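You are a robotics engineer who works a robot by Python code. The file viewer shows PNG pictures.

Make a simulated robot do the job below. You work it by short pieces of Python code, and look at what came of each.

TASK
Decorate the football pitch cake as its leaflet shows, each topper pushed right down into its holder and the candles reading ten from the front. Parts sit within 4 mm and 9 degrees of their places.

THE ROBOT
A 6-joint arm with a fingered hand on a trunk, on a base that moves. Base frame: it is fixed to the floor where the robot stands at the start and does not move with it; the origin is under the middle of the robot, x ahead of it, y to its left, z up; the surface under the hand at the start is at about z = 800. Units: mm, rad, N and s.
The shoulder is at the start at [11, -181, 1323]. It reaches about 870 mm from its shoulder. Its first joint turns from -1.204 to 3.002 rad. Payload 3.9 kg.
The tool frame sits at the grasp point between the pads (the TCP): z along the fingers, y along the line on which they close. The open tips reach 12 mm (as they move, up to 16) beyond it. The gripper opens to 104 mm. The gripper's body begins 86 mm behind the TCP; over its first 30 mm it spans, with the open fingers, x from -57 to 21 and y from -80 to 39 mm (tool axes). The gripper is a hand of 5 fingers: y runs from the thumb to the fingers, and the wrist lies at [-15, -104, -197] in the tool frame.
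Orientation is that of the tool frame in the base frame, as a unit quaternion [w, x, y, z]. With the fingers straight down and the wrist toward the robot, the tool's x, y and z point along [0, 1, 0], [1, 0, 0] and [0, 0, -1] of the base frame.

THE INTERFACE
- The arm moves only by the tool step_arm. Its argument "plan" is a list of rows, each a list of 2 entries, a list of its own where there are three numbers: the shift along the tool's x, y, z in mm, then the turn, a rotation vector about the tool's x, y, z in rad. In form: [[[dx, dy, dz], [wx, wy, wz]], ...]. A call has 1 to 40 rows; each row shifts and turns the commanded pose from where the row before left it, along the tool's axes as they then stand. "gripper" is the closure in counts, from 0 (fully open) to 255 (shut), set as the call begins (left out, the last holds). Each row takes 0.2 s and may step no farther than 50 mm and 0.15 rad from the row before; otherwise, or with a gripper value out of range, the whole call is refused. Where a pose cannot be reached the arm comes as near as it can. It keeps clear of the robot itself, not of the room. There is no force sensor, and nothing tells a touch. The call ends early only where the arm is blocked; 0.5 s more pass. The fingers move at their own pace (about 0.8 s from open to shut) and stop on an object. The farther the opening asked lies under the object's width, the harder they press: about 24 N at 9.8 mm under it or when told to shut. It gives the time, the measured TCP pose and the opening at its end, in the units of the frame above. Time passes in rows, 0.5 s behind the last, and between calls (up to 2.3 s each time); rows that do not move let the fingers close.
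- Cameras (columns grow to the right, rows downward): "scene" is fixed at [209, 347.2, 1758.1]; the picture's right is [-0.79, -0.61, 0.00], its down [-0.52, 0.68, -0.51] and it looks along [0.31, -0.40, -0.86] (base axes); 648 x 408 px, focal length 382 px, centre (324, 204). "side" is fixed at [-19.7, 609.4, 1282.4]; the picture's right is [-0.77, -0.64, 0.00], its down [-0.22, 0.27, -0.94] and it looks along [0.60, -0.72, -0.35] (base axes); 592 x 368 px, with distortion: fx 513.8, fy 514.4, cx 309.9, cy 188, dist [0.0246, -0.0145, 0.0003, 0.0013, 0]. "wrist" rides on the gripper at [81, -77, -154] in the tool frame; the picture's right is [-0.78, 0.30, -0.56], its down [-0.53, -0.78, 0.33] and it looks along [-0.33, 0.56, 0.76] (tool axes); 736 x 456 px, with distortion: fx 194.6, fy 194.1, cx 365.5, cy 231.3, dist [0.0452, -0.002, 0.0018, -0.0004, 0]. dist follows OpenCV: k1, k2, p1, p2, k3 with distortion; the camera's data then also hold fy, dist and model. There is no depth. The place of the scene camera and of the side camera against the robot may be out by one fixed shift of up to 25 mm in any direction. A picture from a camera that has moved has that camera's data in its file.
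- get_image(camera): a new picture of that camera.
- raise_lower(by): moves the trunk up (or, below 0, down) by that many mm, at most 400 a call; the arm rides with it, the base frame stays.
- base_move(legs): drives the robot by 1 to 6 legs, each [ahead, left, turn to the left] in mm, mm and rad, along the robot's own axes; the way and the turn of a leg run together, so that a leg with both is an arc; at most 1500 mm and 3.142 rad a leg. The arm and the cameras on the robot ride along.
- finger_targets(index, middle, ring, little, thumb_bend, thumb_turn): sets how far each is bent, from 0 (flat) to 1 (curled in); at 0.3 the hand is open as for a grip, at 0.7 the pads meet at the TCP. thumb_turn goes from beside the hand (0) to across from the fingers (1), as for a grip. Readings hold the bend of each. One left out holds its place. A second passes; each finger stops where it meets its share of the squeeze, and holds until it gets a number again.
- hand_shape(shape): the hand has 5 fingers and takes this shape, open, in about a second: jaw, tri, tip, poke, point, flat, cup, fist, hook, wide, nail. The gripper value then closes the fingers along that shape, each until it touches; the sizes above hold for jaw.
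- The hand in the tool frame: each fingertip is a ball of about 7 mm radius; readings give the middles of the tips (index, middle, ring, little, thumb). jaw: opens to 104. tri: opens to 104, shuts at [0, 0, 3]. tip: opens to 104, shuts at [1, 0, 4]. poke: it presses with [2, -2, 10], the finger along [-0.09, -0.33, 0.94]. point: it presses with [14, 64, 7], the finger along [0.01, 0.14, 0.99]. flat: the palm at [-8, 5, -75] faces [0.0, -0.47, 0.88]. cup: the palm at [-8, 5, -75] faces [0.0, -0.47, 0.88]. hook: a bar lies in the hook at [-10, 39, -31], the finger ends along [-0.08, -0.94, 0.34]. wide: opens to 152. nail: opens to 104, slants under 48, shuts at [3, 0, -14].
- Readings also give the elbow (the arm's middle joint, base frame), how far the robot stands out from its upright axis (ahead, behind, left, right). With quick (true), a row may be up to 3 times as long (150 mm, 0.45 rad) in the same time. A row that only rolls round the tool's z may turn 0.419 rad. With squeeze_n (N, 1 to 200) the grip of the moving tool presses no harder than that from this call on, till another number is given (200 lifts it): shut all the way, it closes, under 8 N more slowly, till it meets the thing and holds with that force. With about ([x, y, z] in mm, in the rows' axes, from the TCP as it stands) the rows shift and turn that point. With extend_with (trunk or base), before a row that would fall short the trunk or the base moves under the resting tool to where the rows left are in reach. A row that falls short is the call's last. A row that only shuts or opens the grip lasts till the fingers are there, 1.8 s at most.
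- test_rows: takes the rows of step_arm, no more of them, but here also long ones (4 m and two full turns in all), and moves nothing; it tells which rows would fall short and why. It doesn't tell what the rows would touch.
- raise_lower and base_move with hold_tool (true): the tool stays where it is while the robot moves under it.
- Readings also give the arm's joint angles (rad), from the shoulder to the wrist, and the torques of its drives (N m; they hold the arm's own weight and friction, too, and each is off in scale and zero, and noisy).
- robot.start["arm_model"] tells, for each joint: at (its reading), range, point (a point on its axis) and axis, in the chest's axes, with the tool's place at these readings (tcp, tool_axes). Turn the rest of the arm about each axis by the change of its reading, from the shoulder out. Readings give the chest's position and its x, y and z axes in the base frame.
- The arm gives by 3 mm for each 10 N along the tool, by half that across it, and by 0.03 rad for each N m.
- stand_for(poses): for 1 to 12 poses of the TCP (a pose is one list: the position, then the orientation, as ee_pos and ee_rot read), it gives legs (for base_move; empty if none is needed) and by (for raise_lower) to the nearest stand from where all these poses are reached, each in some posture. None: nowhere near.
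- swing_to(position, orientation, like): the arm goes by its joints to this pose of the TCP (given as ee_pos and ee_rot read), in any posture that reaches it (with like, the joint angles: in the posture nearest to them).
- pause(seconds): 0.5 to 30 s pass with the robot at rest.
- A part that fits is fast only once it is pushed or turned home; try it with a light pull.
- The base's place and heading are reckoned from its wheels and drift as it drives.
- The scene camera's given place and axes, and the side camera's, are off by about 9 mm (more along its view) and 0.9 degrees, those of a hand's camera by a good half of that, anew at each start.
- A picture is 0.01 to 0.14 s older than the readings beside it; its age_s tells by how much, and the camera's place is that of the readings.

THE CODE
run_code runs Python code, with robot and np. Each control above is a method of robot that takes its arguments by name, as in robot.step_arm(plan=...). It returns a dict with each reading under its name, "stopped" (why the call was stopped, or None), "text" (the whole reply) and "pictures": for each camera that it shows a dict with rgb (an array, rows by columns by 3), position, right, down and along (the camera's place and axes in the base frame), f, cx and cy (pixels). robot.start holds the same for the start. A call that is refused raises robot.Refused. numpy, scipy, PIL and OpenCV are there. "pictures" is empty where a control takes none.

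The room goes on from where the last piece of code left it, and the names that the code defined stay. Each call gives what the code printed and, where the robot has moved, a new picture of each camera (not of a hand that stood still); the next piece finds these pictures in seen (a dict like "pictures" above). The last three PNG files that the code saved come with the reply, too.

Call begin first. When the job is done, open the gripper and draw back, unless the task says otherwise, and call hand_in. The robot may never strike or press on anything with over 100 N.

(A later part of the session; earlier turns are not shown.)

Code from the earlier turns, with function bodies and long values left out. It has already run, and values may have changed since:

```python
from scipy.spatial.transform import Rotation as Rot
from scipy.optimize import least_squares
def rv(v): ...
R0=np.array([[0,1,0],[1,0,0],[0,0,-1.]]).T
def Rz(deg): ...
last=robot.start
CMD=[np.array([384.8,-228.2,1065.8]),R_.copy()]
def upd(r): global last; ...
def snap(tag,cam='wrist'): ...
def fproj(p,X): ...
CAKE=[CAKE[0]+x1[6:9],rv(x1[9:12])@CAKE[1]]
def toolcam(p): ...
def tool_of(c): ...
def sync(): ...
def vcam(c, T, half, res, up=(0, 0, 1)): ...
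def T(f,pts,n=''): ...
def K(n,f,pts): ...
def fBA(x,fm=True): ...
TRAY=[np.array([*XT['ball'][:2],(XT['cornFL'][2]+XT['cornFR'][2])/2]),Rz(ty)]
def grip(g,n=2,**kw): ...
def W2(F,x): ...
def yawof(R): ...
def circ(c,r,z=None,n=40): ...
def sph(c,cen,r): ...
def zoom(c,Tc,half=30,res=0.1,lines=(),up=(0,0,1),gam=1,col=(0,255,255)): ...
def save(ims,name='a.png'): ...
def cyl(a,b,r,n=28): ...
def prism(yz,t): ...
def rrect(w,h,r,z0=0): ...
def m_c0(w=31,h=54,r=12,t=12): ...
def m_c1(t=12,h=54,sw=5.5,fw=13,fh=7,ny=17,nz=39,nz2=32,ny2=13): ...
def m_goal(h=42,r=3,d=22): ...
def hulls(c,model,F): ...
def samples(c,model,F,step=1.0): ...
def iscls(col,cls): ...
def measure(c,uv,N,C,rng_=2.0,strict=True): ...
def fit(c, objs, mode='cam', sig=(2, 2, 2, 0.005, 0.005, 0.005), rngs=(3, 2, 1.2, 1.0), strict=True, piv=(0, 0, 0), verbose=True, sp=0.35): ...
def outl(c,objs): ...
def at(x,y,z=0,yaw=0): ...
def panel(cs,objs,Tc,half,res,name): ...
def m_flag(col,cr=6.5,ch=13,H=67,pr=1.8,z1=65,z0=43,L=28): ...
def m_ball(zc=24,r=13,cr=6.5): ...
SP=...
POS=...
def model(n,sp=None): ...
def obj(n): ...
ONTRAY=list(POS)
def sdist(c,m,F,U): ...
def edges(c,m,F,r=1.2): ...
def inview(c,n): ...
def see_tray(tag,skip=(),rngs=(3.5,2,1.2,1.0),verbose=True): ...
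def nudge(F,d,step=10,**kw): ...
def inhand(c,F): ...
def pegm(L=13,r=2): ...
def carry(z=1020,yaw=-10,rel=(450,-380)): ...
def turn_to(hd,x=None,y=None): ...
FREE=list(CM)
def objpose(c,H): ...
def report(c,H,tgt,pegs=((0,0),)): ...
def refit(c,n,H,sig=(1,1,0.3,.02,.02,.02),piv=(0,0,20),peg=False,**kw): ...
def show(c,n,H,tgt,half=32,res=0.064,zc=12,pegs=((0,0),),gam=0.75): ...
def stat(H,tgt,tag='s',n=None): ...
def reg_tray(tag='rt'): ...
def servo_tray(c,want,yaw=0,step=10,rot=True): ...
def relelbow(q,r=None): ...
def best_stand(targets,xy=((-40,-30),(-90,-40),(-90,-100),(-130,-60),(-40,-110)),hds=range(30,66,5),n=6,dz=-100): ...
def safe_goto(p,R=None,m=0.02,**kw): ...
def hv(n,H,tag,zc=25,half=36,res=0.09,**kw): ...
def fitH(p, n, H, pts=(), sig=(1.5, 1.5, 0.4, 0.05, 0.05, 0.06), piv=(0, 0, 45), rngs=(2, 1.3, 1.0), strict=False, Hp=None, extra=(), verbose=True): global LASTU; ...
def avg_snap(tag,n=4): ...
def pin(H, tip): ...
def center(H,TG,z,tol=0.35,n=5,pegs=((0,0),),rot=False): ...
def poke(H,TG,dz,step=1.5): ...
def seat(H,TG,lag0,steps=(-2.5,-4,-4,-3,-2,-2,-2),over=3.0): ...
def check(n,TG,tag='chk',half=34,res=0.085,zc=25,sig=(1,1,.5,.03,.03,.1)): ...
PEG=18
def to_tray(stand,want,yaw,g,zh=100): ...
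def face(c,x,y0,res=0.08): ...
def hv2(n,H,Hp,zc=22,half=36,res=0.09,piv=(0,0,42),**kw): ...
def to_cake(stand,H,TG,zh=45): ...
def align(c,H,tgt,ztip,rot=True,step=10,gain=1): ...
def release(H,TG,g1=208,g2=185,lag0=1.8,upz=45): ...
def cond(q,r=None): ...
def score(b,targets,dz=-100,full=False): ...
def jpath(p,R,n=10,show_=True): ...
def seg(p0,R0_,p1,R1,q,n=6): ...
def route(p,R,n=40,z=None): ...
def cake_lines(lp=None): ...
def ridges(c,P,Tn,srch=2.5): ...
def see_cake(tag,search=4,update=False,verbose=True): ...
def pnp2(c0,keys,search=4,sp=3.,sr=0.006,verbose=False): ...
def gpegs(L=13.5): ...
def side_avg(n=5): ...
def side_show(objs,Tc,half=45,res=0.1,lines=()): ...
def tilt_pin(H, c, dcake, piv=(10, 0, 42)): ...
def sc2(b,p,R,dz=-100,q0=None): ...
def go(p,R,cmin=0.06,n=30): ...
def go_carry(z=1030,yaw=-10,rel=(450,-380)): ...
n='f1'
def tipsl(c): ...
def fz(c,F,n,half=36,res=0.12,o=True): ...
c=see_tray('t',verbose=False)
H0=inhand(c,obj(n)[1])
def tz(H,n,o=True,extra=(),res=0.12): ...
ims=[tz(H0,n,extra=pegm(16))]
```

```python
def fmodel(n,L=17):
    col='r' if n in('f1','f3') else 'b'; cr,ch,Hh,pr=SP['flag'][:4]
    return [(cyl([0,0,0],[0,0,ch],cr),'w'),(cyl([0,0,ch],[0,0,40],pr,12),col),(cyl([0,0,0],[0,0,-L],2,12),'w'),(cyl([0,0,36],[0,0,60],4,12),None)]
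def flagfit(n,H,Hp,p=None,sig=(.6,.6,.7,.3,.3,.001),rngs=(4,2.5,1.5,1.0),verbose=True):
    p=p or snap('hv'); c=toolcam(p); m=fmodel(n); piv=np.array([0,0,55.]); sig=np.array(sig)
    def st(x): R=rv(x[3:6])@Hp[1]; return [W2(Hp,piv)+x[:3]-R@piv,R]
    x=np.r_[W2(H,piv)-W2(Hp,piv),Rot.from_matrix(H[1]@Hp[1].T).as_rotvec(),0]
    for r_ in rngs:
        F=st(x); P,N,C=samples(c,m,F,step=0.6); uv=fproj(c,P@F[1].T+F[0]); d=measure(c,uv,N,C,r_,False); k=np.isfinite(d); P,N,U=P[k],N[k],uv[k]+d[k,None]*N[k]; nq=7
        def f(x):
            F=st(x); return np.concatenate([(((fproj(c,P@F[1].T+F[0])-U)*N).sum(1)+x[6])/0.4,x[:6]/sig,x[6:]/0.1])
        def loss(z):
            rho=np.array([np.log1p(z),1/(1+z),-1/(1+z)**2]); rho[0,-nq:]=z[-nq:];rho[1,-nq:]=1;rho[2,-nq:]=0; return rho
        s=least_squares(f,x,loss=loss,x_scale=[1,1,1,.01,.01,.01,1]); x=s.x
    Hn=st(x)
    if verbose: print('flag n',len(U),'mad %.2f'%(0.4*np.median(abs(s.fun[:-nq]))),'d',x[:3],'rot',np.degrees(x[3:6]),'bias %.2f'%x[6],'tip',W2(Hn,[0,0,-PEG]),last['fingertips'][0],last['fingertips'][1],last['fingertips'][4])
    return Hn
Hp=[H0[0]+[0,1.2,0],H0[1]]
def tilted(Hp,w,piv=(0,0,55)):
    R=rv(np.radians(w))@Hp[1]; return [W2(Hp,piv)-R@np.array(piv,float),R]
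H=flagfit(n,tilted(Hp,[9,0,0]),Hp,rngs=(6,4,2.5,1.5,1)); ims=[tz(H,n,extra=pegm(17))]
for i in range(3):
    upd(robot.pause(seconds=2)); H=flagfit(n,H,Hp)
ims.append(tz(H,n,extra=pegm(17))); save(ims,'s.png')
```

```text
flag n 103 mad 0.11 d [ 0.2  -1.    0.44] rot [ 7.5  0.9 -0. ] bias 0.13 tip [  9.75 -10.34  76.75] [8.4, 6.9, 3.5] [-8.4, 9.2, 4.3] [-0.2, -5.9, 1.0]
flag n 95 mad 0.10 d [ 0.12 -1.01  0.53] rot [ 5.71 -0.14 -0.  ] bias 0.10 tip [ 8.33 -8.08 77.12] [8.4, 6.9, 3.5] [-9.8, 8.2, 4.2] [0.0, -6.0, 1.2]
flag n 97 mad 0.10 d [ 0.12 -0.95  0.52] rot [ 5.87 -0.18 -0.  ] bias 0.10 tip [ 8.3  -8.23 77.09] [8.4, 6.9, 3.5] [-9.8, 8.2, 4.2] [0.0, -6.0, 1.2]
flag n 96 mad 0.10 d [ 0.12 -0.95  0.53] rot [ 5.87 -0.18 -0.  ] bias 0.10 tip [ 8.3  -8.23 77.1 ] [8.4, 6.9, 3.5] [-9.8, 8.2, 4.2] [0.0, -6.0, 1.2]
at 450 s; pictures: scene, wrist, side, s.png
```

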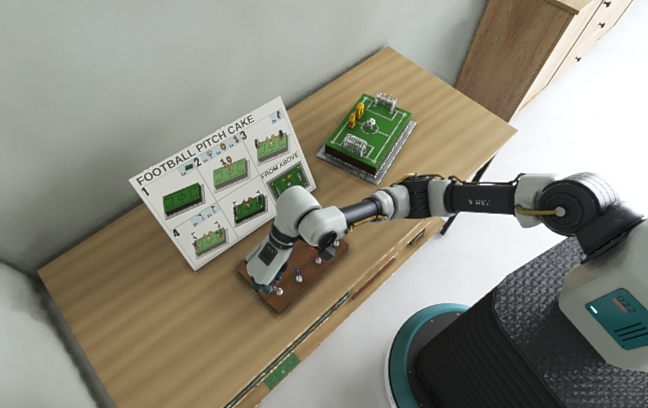

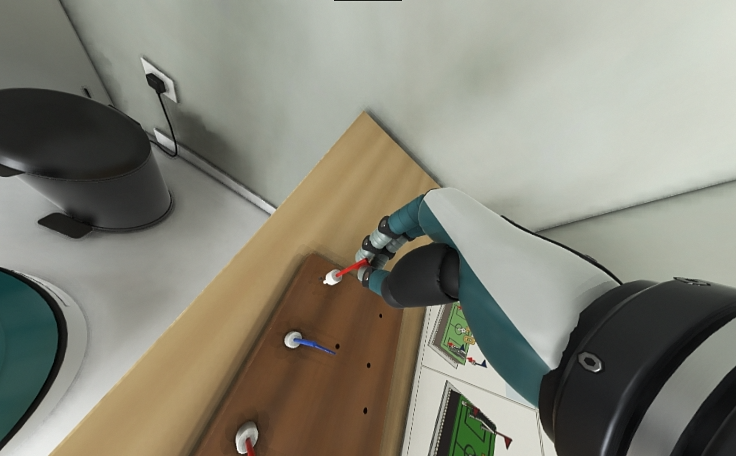

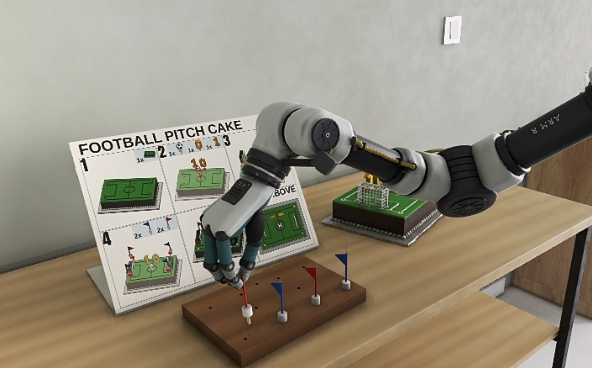

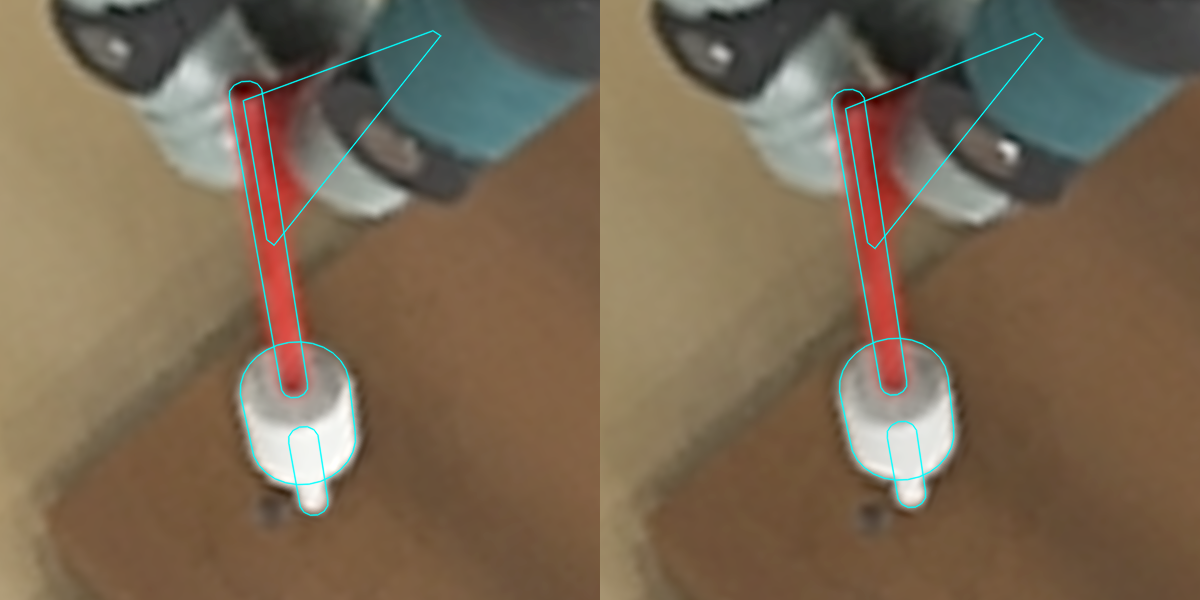

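```python
TG=at(72,112,0,-90)
safe_goto([CMD[0][0],CMD[0][1],1030],step=15); H=flagfit(n,H,Hp)
go_carry(); r=turn_to(25,-130,-70); print(r['stopped']); H=flagfit(n,H,Hp)
Rt=CAKE[1]@TG[1]@H[1].T; pt=W2(CAKE,TG[0])-Rt@H[0]; print(pt,yawof(Rt@R0.T),Rt[:,2])
print(score((-130,-70,25),[(pt,Rt),(pt+[0,0,110],Rt)],full=True))
go([pt[0],pt[1],1030],Rt); safe_goto(pt+[0,0,PEG+55],step=15)
FREE[:]=[k for k in FREE if k!='BL']
c=see_cake('k1',search=14,update=True); H=flagfit(n,H,Hp); report(c,H,TG)
save([show(c,n,H,TG,half=70,res=0.16,zc=0)],'s.png')
```

```text
at [ 468.3  199.4 1030.8] err [-0.74 -1.95  0.8 ] rot [ 0.36 -0.32 -0.18] open 1.8 q [ 0.62  0.83  1.78  1.   -1.62 -0.06] 
flag n 96 mad 0.13 d [-0.04 -0.83  0.18] rot [ 6.05  0.12 -0.  ] bias 0.08 tip [ 8.52 -8.34 76.73] [8.4, 6.9, 3.5] [-9.8, 8.2, 4.2] [0.0, -6.0, 1.2]
direct [  0.26   0.08 256.62]
at [ 396.9  147.  1029.3] err [-2.68 -1.56 -0.7 ] rot [ 0.33 -0.1   0.04] open 1.8 q [ 0.26  1.07  2.27  0.84 -1.58  0.74] 
base [-123.9  -68. ] 24.350706293059986 tcp [ 432.9 -227.9 1029.6] cmd diff [-9.85  0.75 -0.4 ] [-0.07 -0.09  0.19]
None
flag n 74 mad 0.09 d [ 0.07 -0.29  0.11] rot [ 6.05 -0.22 -0.  ] bias 0.09 tip [ 8.2  -7.8  76.66] [8.6, 8.3, 4.1] [-9.0, 8.1, 3.5] [0.4, -4.6, 2.0]
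[ 630.65 -286.32  915.91] 5.707122547485523 [ 0.11  0.02 -0.99]
(0.58, 0.58, 420, 1083, 0.309)
direct [ 0.33  0.11 99.02]
at [ 630.9 -285.4 1029.4] err [ 0.25  0.92 -0.6 ] rot [-0.11  0.11 -0.05] open 2.2 q [ 0.84  0.62  1.39  0.41 -1.46  0.16] 
at [ 629.9 -285.5  988.5] err [-0.75  0.82 -0.41] rot [-0.12  0.12  0.03] open 2.1 q [ 0.75  0.62  1.38  0.41 -1.37  0.17] 
pnp2 [] 180 mad 0.07 shift [-1.54 -1.03 -1.77]
cake [ 570.84 -394.99  858.68] 5.375111680418503
tool in cake [ 71.17 103.51 132.26] yaw 0.42 z axis [  6.55   0.31 -56.92]
flag n 102 mad 0.13 d [ 0.14 -0.73  0.15] rot [ 6.17 -0.58 -0.  ] bias 0.13 tip [ 7.8  -8.39 76.67] [8.6, 8.3, 4.1] [-9.2, 7.6, 4.0] [0.4, -4.6, 2.0]
  base [-0.44 -0.2  73.17] tips [array([-0.47, -0.34, 55.17])] rot [-0.45  0.11  0.23]
at 461 s; pictures: scene, wrist, side, s.png
```

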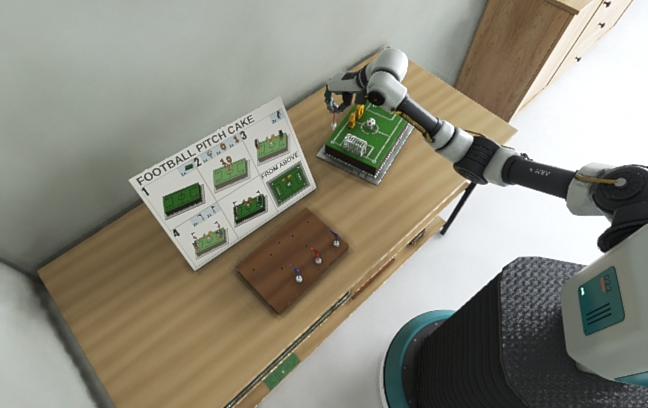

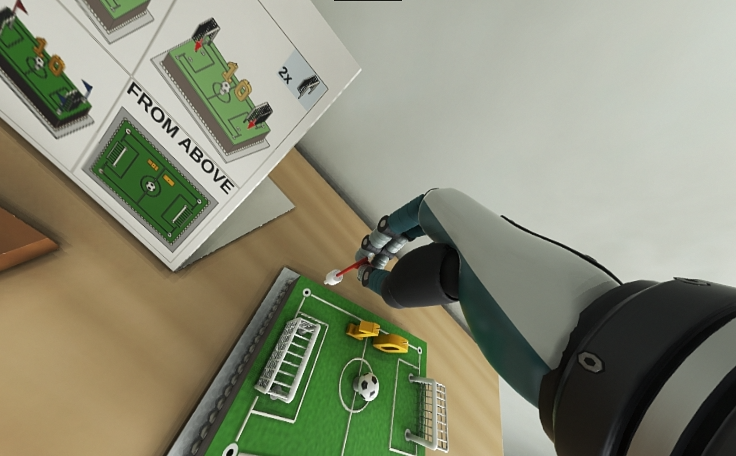

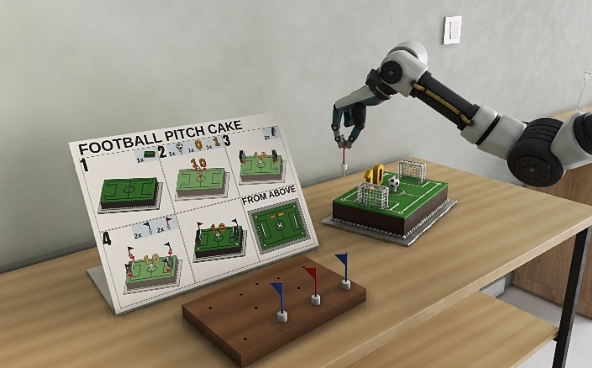

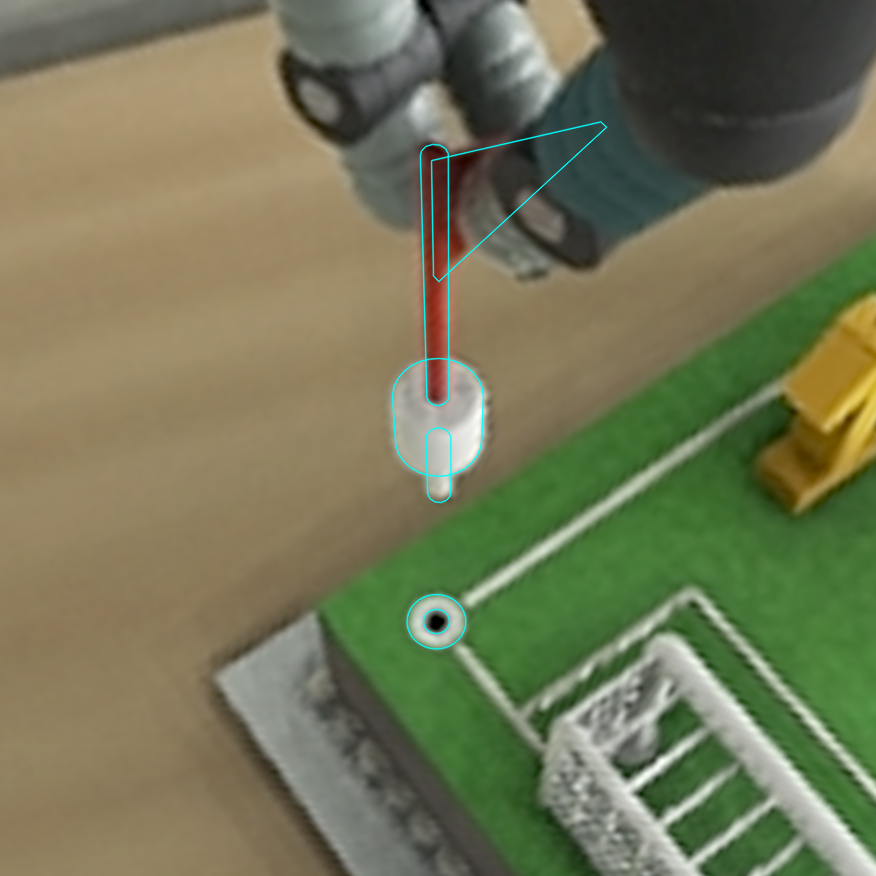

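```python
def spin(H,deg): return [H[0],H[1]@Rz(deg)]
Hp=spin(Hp,4); H=spin(H,4)
def fcenter(n,H,Hp,TG,z,tol=0.4,k=5,rot=False,refit=True):
    c=see_cake('cc',verbose=False)
    for i in range(k):
        if refit: H=flagfit(n,H,Hp,rngs=(2.5,1.5,1),verbose=False)
        e=W2(objpose(c,H),[0,0,-PEG])-TG[0]-[0,0,z]
        if np.hypot(*e[:2])<tol and abs(e[2])<1 and not(rot and i==0): break
        align(c,H,TG,z,rot=rot and i==0,gain=1 if np.linalg.norm(e)>2 else 0.65); c=see_cake('cc',verbose=False)
        print('   err',W2(objpose(c,H),[0,0,-PEG])-TG[0],'tip in hand',W2(H,[0,0,-PEG]))
    report(c,H,TG); return c,H
c,H=fcenter(n,H,Hp,TG,25,rot=True,tol=0.8)
c,H=fcenter(n,H,Hp,TG,12,rot=False)
def both(c,n,H,TG,zc=15):
    F=objpose(c,H); ring=[circ(TG[0],r) for r in(2.65,6)]
    save([show(c,n,H,TG,half=30,res=0.07,zc=zc), zoom(c,W2(F,[0,0,zc]),30,0.07,gam=.75)[0]],'s.png')
    save([side_show([(model(n)+pegm(18),F)],W2(F,[0,0,zc+5]),half=50,res=0.125,lines=ring)],'s2.png')
both(c,n,H,TG,zc=0)
```

```text
err [-0.07  0.03 25.89] tip in hand [ 7.8  -8.47 76.6 ]
  base [-0.04 -0.04 43.78] tips [array([ 0.02, -0.06, 25.78])] rot [-0.06 -0.17 -0.07]
   err [ 0.49 -0.74 11.35] tip in hand [ 7.71 -8.39 76.71]
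  base [ 0.07 -0.48 29.85] tips [array([-0.21, -0.29, 11.86])] rot [ 0.62  0.89 -0.01]
at 463 s; pictures: scene, wrist, side, s.png, s2.png
```

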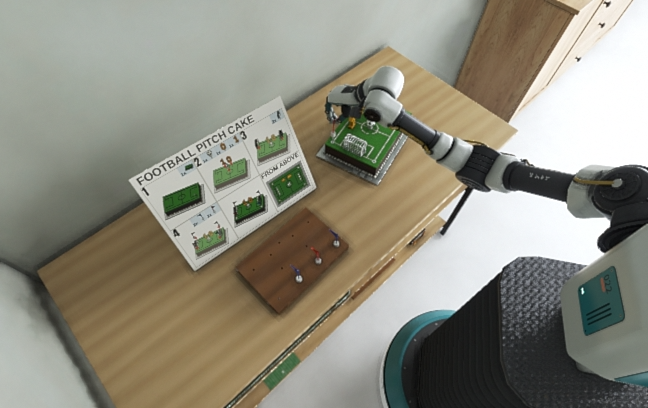

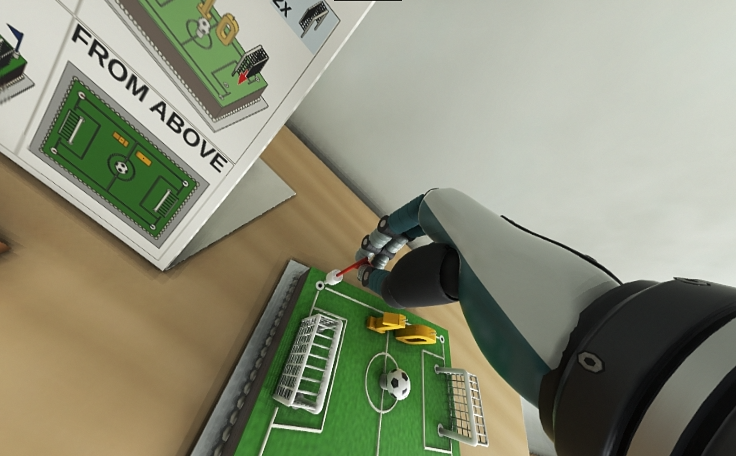

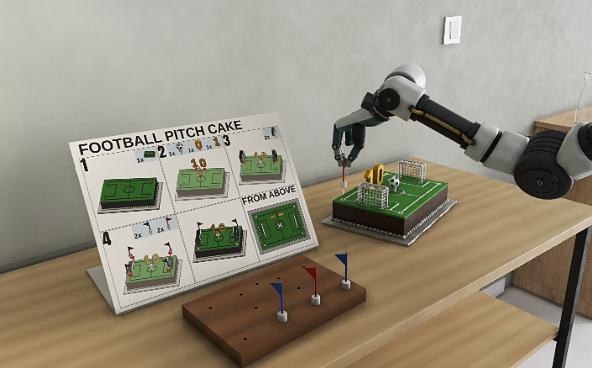

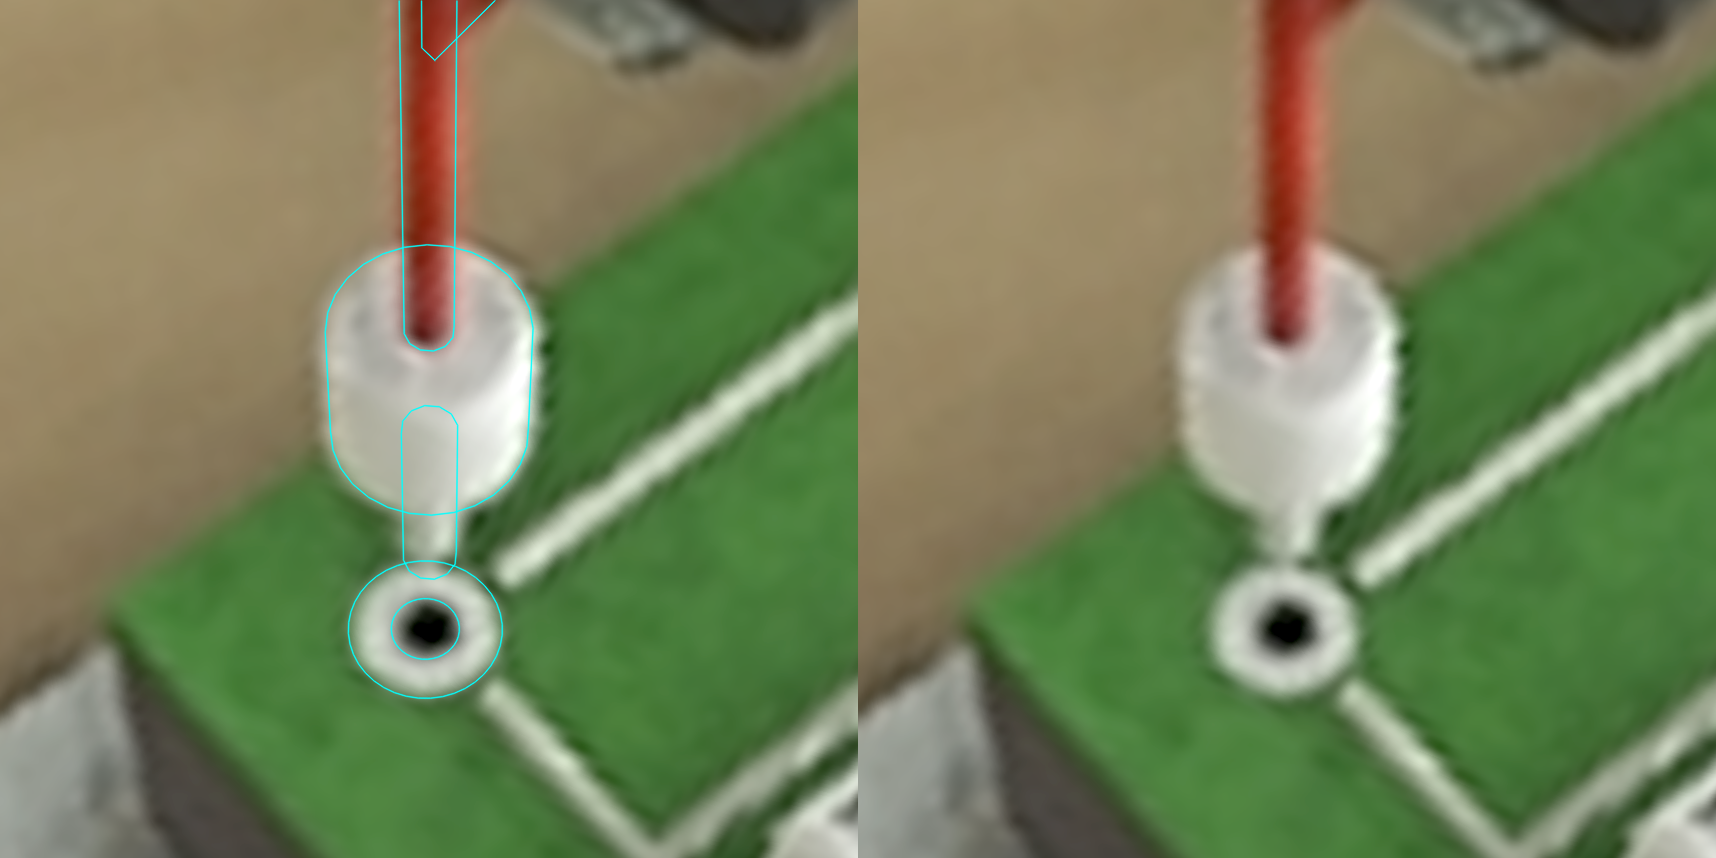

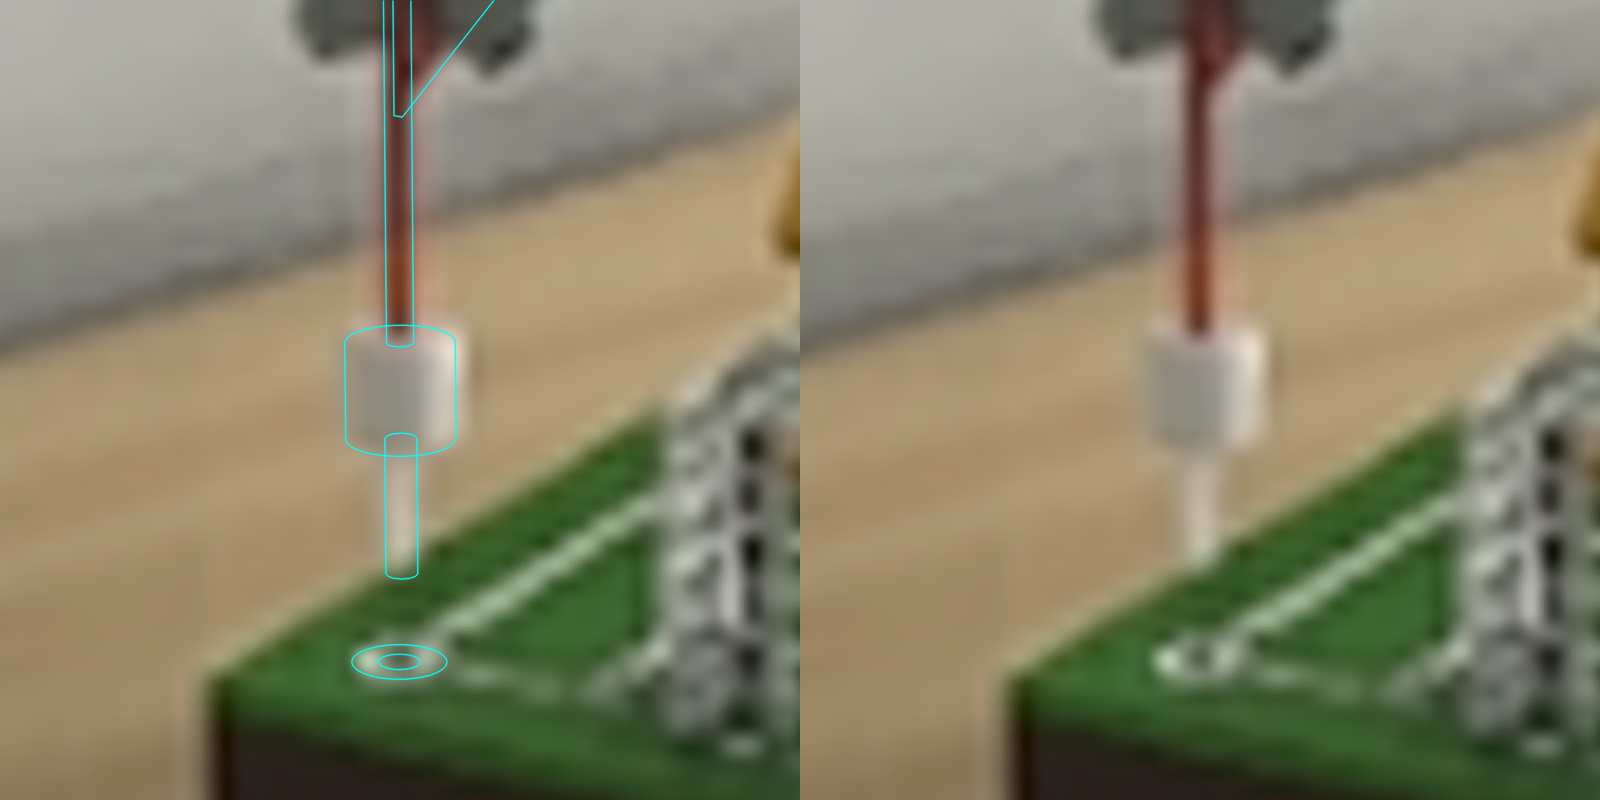

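```python
c,H=fcenter(n,H,Hp,TG,17,tol=0.8); print(W2(H,[0,0,-PEG]))
c,H=fcenter(n,H,Hp,TG,3.5,refit=False,tol=0.35)
ims=[show(c,n,H,TG,half=24,res=0.08,zc=5)]
lag0=tool_of(c)[0][2]-(CMD[0][2]-CAKE[0][2]); print(lag0)
c,lag=poke(H,TG,-2.5); c,lag=poke(H,TG,-2.5); ims.append(show(c,n,H,TG,half=24,res=0.08,zc=5)); c,lag=poke(H,TG,-2.5)
ims.append(show(c,n,H,TG,half=24,res=0.08,zc=5)); save(ims,'s.png')
F=objpose(c,H); save([side_show([(model(n)+pegm(18),F)],W2(F,[0,0,15]),half=50,res=0.125,lines=[circ(TG[0],r) for r in(2.65,6)])],'s2.png')
```

```text
err [ 0.32  0.57 17.21] tip in hand [ 8.11 -9.06 76.11]
   err [-0.37 -0.11 16.67] tip in hand [ 7.71 -8.46 76.63]
  base [-0.52  0.03 34.82] tips [array([-0.63,  0.07, 16.82])] rot [ 0.12  0.36 -0.04]
[ 7.87 -8.71 76.45]
   err [ 0.44 -0.12  3.35] tip in hand [ 7.87 -8.71 76.45]
   err [-0.03  0.31  4.  ] tip in hand [ 7.87 -8.71 76.45]
  base [ 0.09  0.24 22.  ] tips [array([-0.03,  0.31,  4.  ])] rot [ 0.22  0.38 -0.04]
0.7878250049819542
tip [0.91 0.52 1.61] lag 0.9 tq [21.52  6.35  1.13] 2.1
tip [ 0.48  0.66 -1.15] lag 0.6 tq [20.46  6.42  1.19] 2.1
tip [ 0.4   0.17 -3.61] lag 0.7 tq [20.51  6.43  1.2 ] 1.5
at 468 s; pictures: scene, wrist, side, s.png, s2.png
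```

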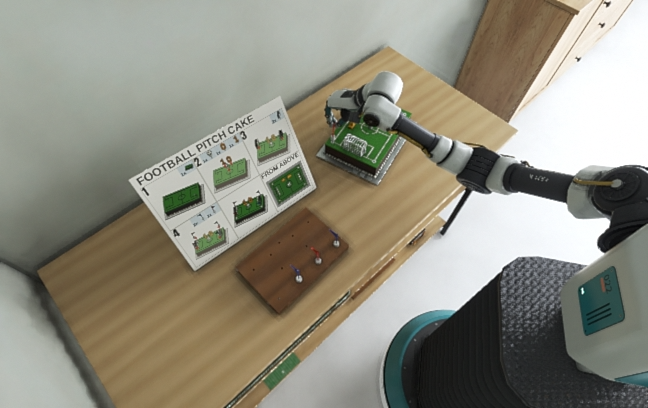

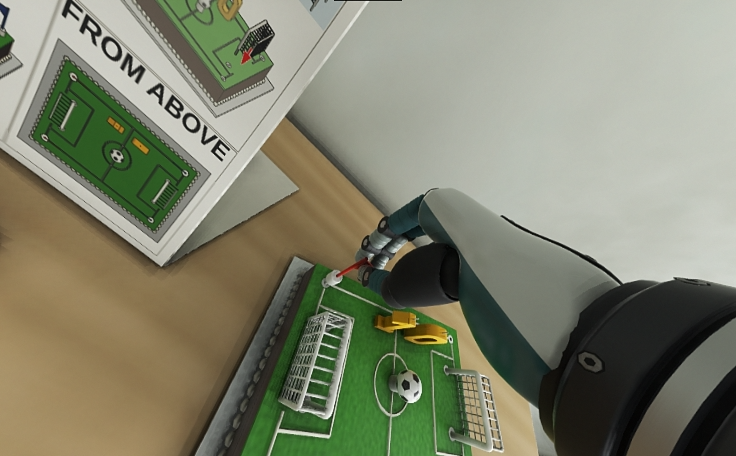

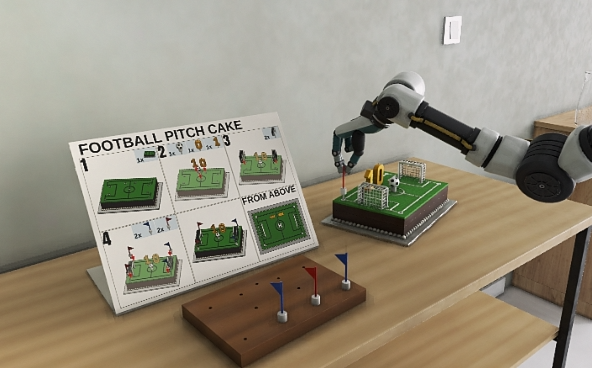

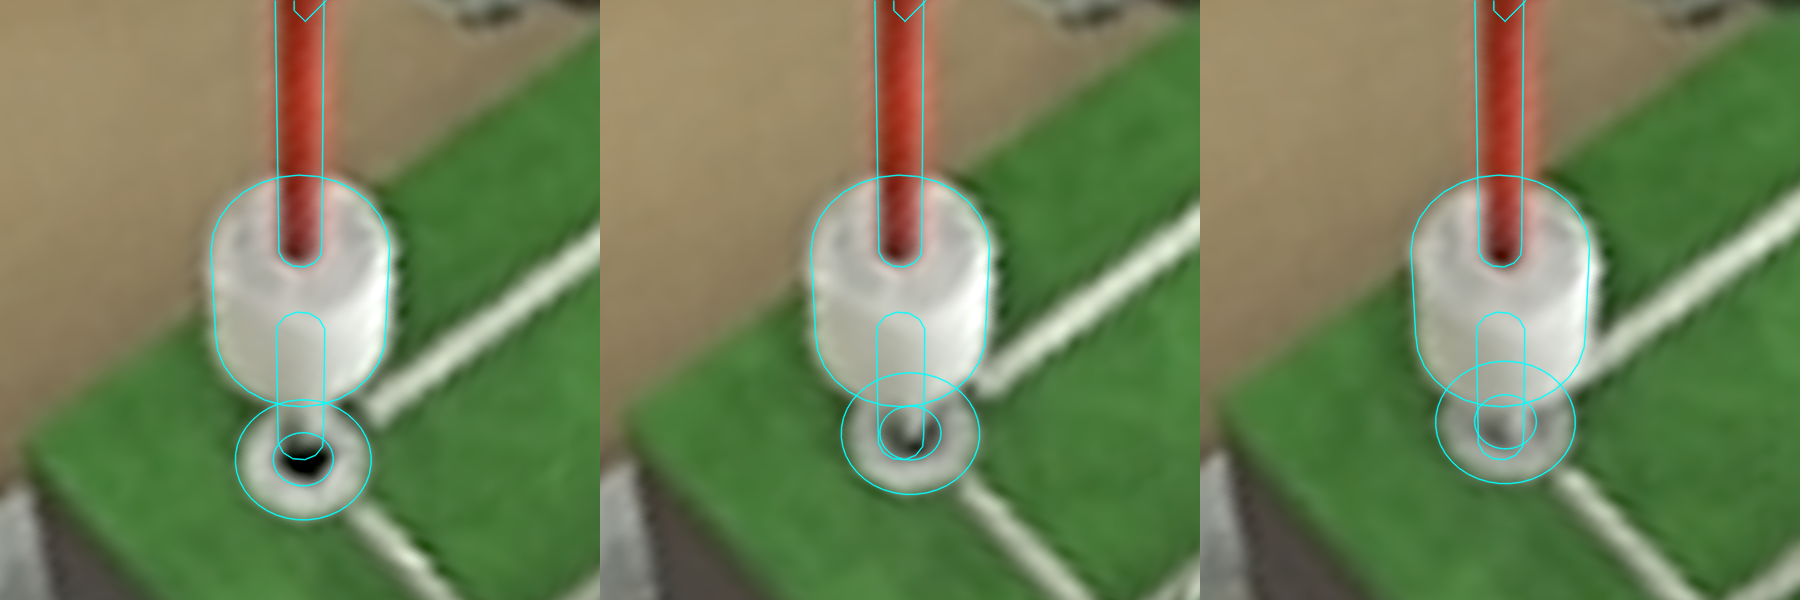

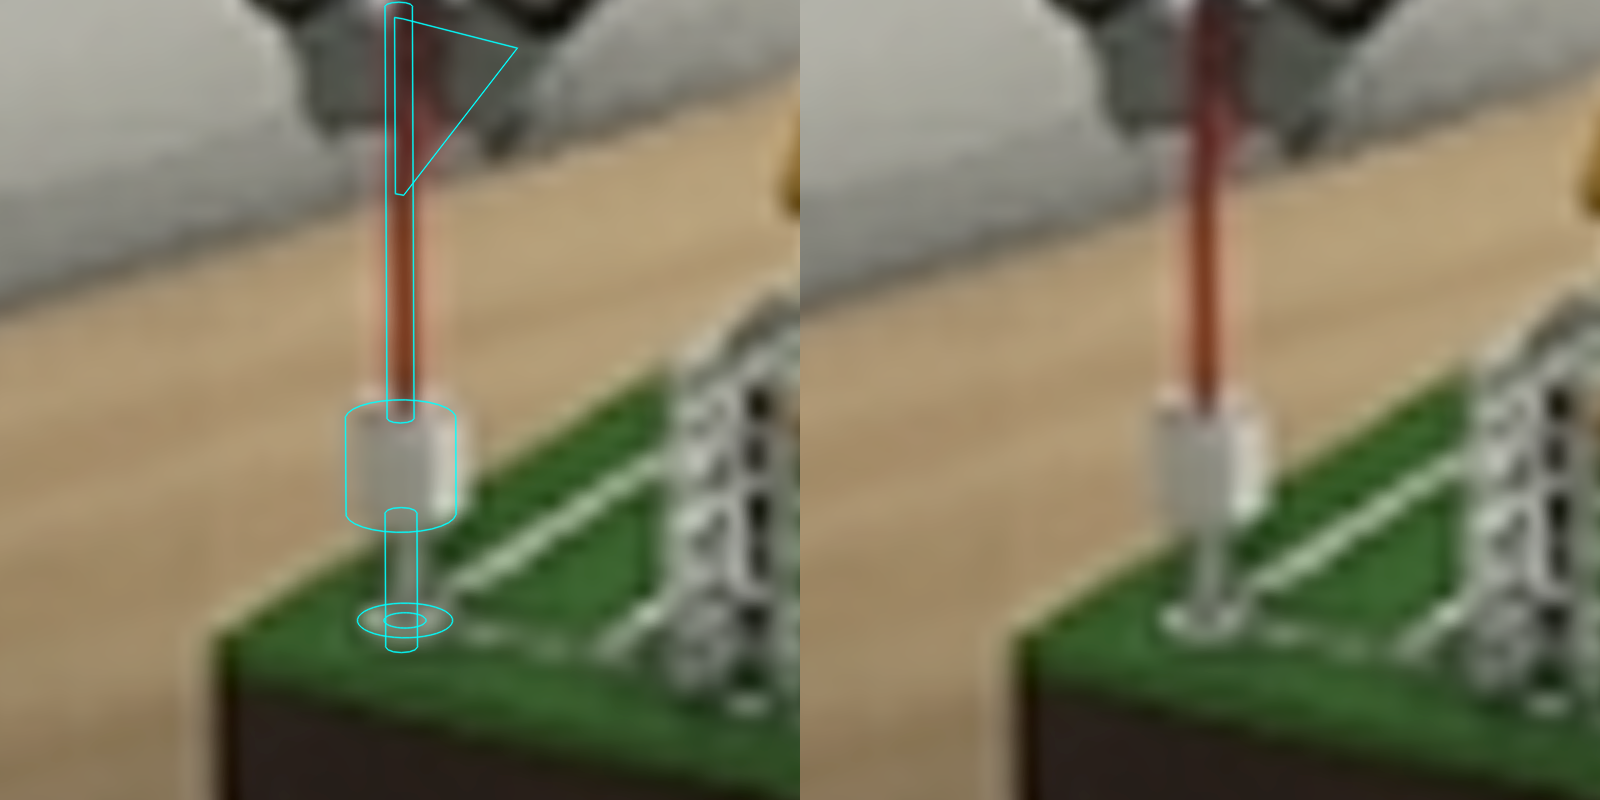

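```python
ims=[]
for dz in (-4,-4,-3,-2,-1.5,-1.2):
    c,lag=poke(H,TG,dz,step=2)
    if dz>-3.5: ims.append(zoom(c,W2(TG,[0,0,28]),42,0.17,outl(c,[(model(n),TG)]),gam=.8)[0])
    if lag-lag0>1.6: break
save(ims,'s.png')
```

```text
tip [-0.33  0.23 -7.98] lag 0.3 tq [20.7   6.69  1.19] 1.5
tip [  0.1    0.35 -10.99] lag 1.3 tq [20.37  6.73  1.09] 1.5
tip [  0.47   0.94 -14.29] lag 1.0 tq [20.48  6.78  1.21] 1.5
tip [  0.51   0.76 -15.49] lag 1.8 tq [20.16  6.26  1.26] 1.5
tip [  0.49   0.24 -17.82] lag 1.0 tq [20.29  6.51  1.2 ] 1.5
tip [  1.22   0.39 -18.68] lag 1.3 tq [20.94  6.14  1.09] 1.5
at 472 s; pictures: scene, wrist, side, s.png
```

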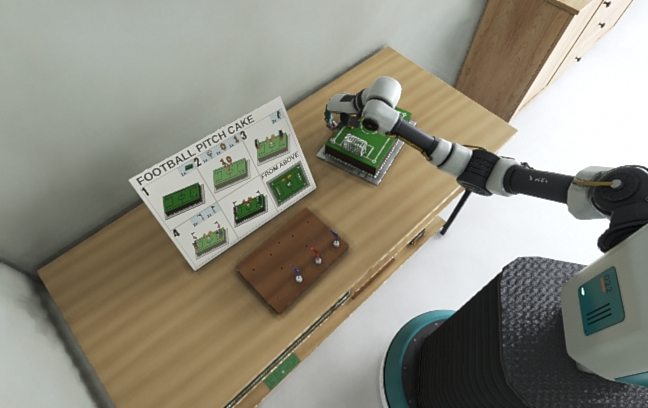

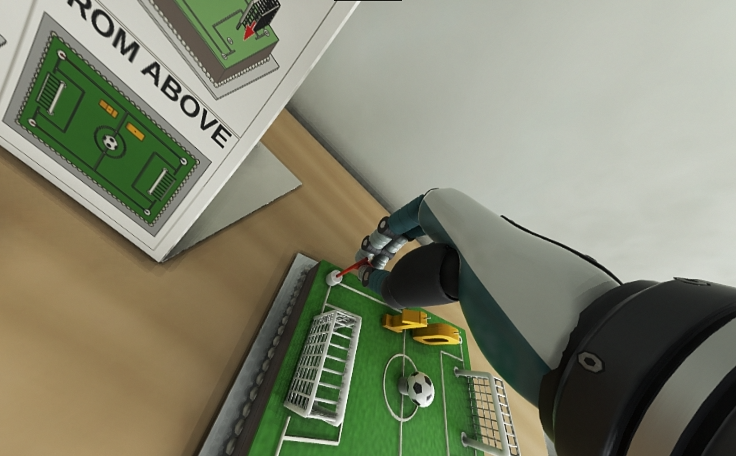

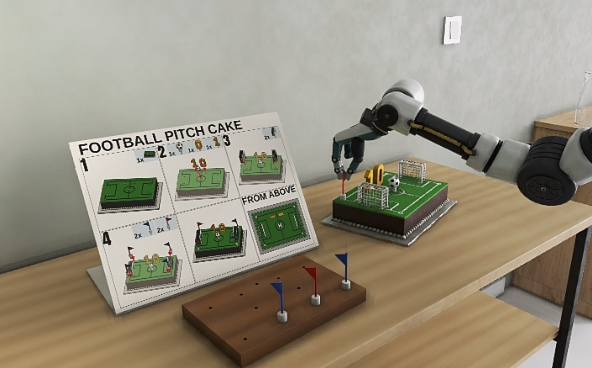

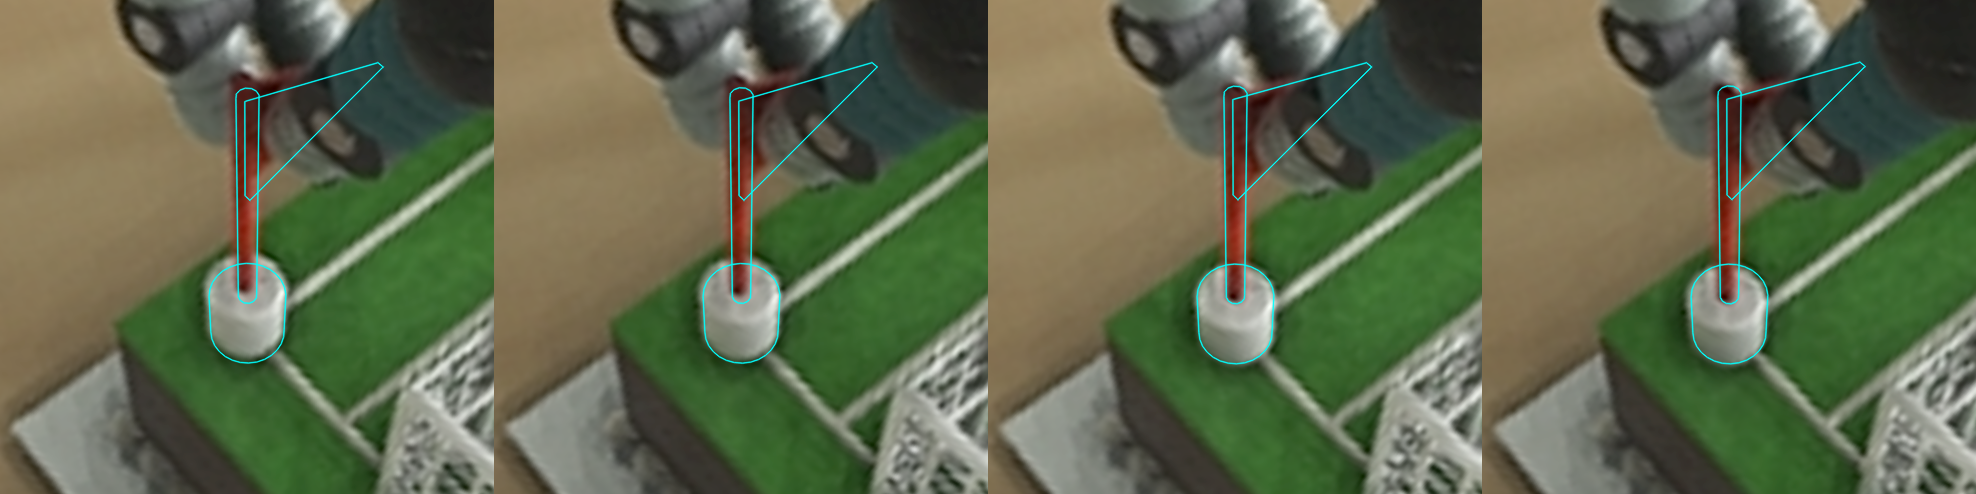

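```python
c,lag=poke(H,TG,-1.5); 
c,lag=poke(H,TG,1.0)
grip(228,n=2); grip(195,n=2)
def fcheck(n,TG,res=0.075,verbose=True):
    c=see_cake('chk',verbose=False); F,U=fit(c,[(model(n),TG)],'obj',sig=(1,1,.5,.02,.02,.2),rngs=(4,2.5,1.5,1),strict=False,verbose=verbose)
    e=np.degrees(Rot.from_matrix(F[1]@TG[1].T).as_rotvec()); print(n,'offset',F[0]-TG[0],'rot',e)
    return c,F,[zoom(c,W2(TG,[5,0,33]),34,res,outl(c,[(model(n),T_)]),gam=.8)[0] for T_ in(TG,F)]
c,F,ims=fcheck(n,TG); save(ims,'s.png')
```

```text
tip [  0.96   0.72 -18.88] lag 2.6 tq [18.62  5.6   0.91] 1.5
tip [  0.68   0.65 -19.01] lag 1.5 tq [20.08  6.14  0.65] 1.5
open 9.7 tips [[9.2, 12.0, 3.9], [-9.1, 12.9, 4.8], [-24.9, -6.9, -56.0], [-35.8, -8.0, -62.0], [0.7, -13.2, 2.1]] bend [0.66, 0.66, 0.95, 0.97, 0.67, 1.0]
open 22.9 tips [[9.6, 19.3, 4.0], [-8.9, 19.6, 3.8], [-24.9, -6.9, -56.0], [-35.8, -8.0, -62.0], [0.3, -19.6, 2.3]] bend [0.6, 0.61, 0.95, 0.96, 0.62, 1.0]
fit n 135 mad 0.11 d [ 0.14  0.6  -0.07] [ 0.04 -0.09  1.35] bias -0.04
f1 offset [ 0.14  0.6  -0.07] rot [ 0.04 -0.09  1.35]
at 475 s; pictures: scene, wrist, side, s.png
```

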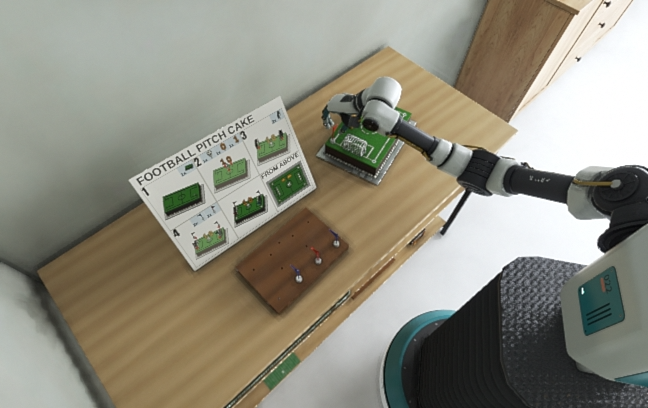

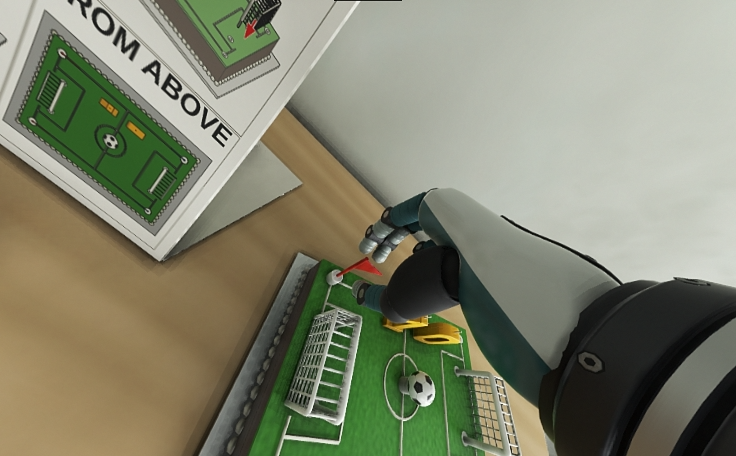

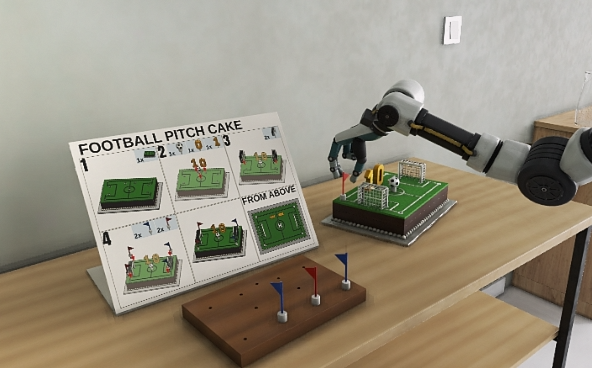

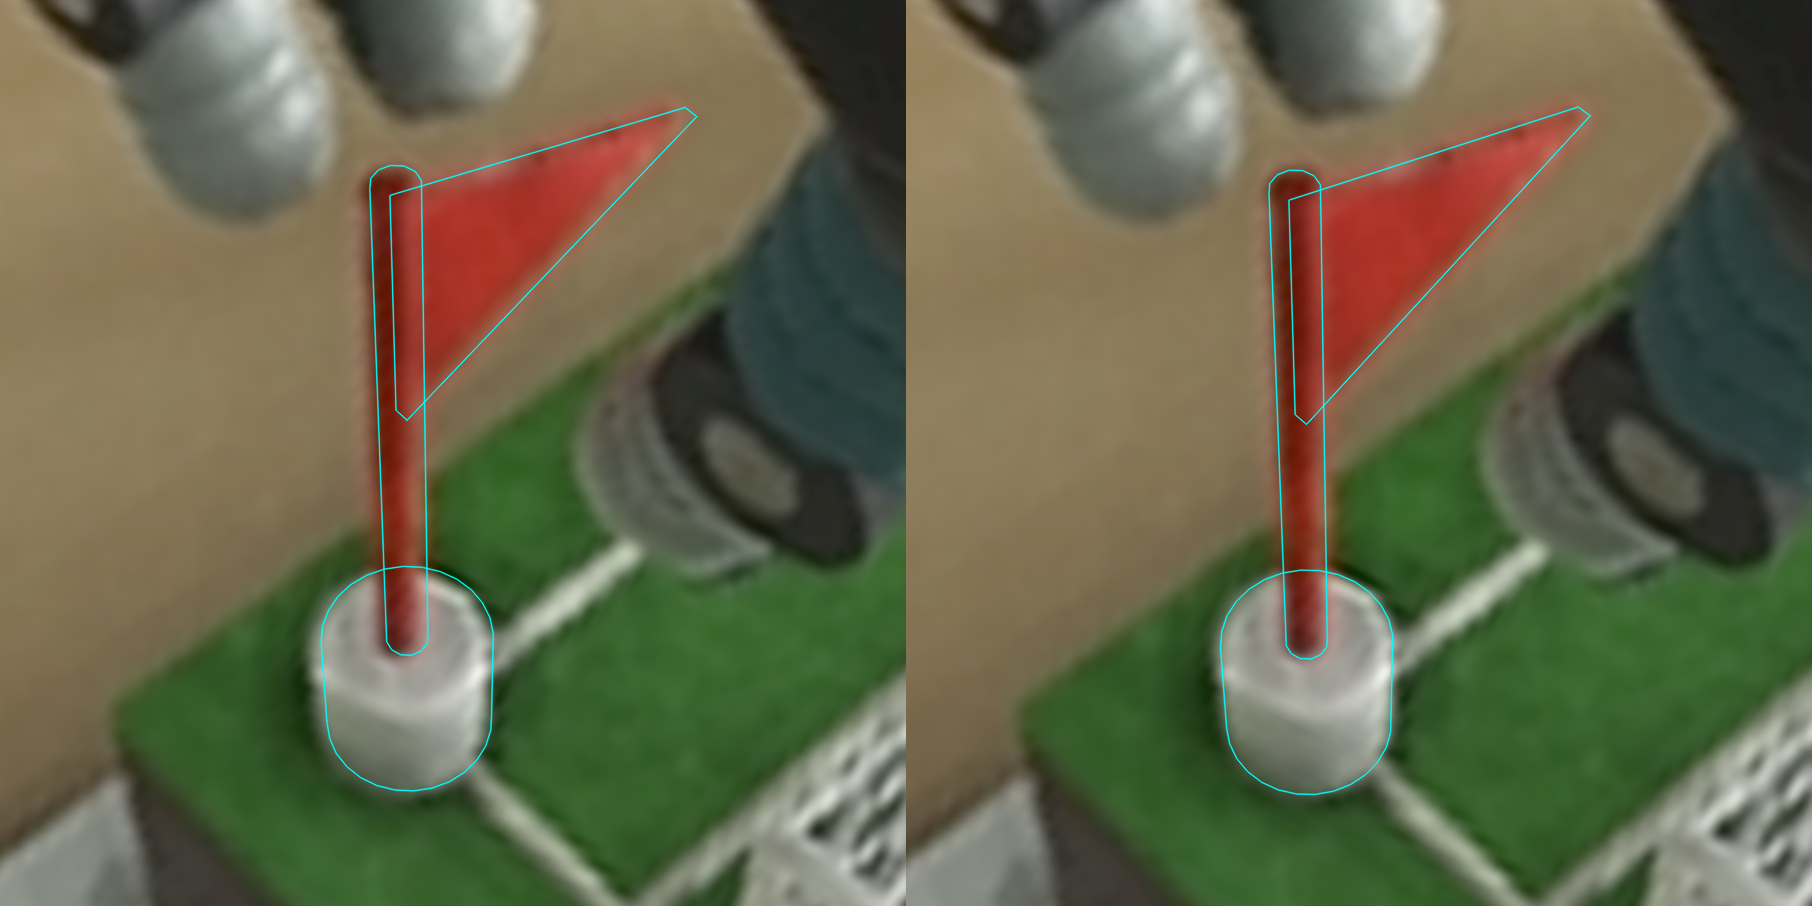

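```python
PLACED={'f1':TG}
nudge(CAKE,[0,0,30],step=8,quiet=True); safe_goto([CMD[0][0],CMD[0][1],1030],step=20)
go_carry()
n='f3'; want=[POS[n][0]+9,POS[n][1],57.2]; Rg=TRAY[1]@Rz(90)@R0
bs=best_stand([(W2(TRAY,want),Rg),(W2(TRAY,[*want[:2],190]),Rg)],xy=((-130,-70),(-130,-130),(-130,-200),(-170,-130)),hds=range(45,71,5),n=6); print(bs)
```

```text
at [ 630.9 -284.3 1030.5] err [0.81 2.04 0.5 ] rot [-0.04  0.09 -0.01] open 22.9 q [ 0.83  0.6   1.4   0.34 -1.47  0.23] 
direct [  0.29   0.1  105.43]
at [ 443.1 -227.5 1029.6] err [ 0.35  1.15 -0.4 ] rot [-0.02  0.16  0.19] open 22.9 q [ 0.34  0.95  2.22  0.78 -1.69  0.64] 
[((0.44, 0.44, 417, 988, 0.203), -130, -130, 55), ((0.43, 0.5, 429, 1024, 0.175), -130, -70, 50), ((0.41, 0.41, 422, 1047, 0.238), -170, -130, 55), ((0.35, 0.35, 402, 977, 0.251), -130, -200, 60), ((0.34, 0.56, 444, 1017, 0.145), -130, -200, 65), ((0.27, 0.64, 462, 1043, 0.119), -170, -130, 60)]
at 481 s; pictures: scene, wrist, side
```

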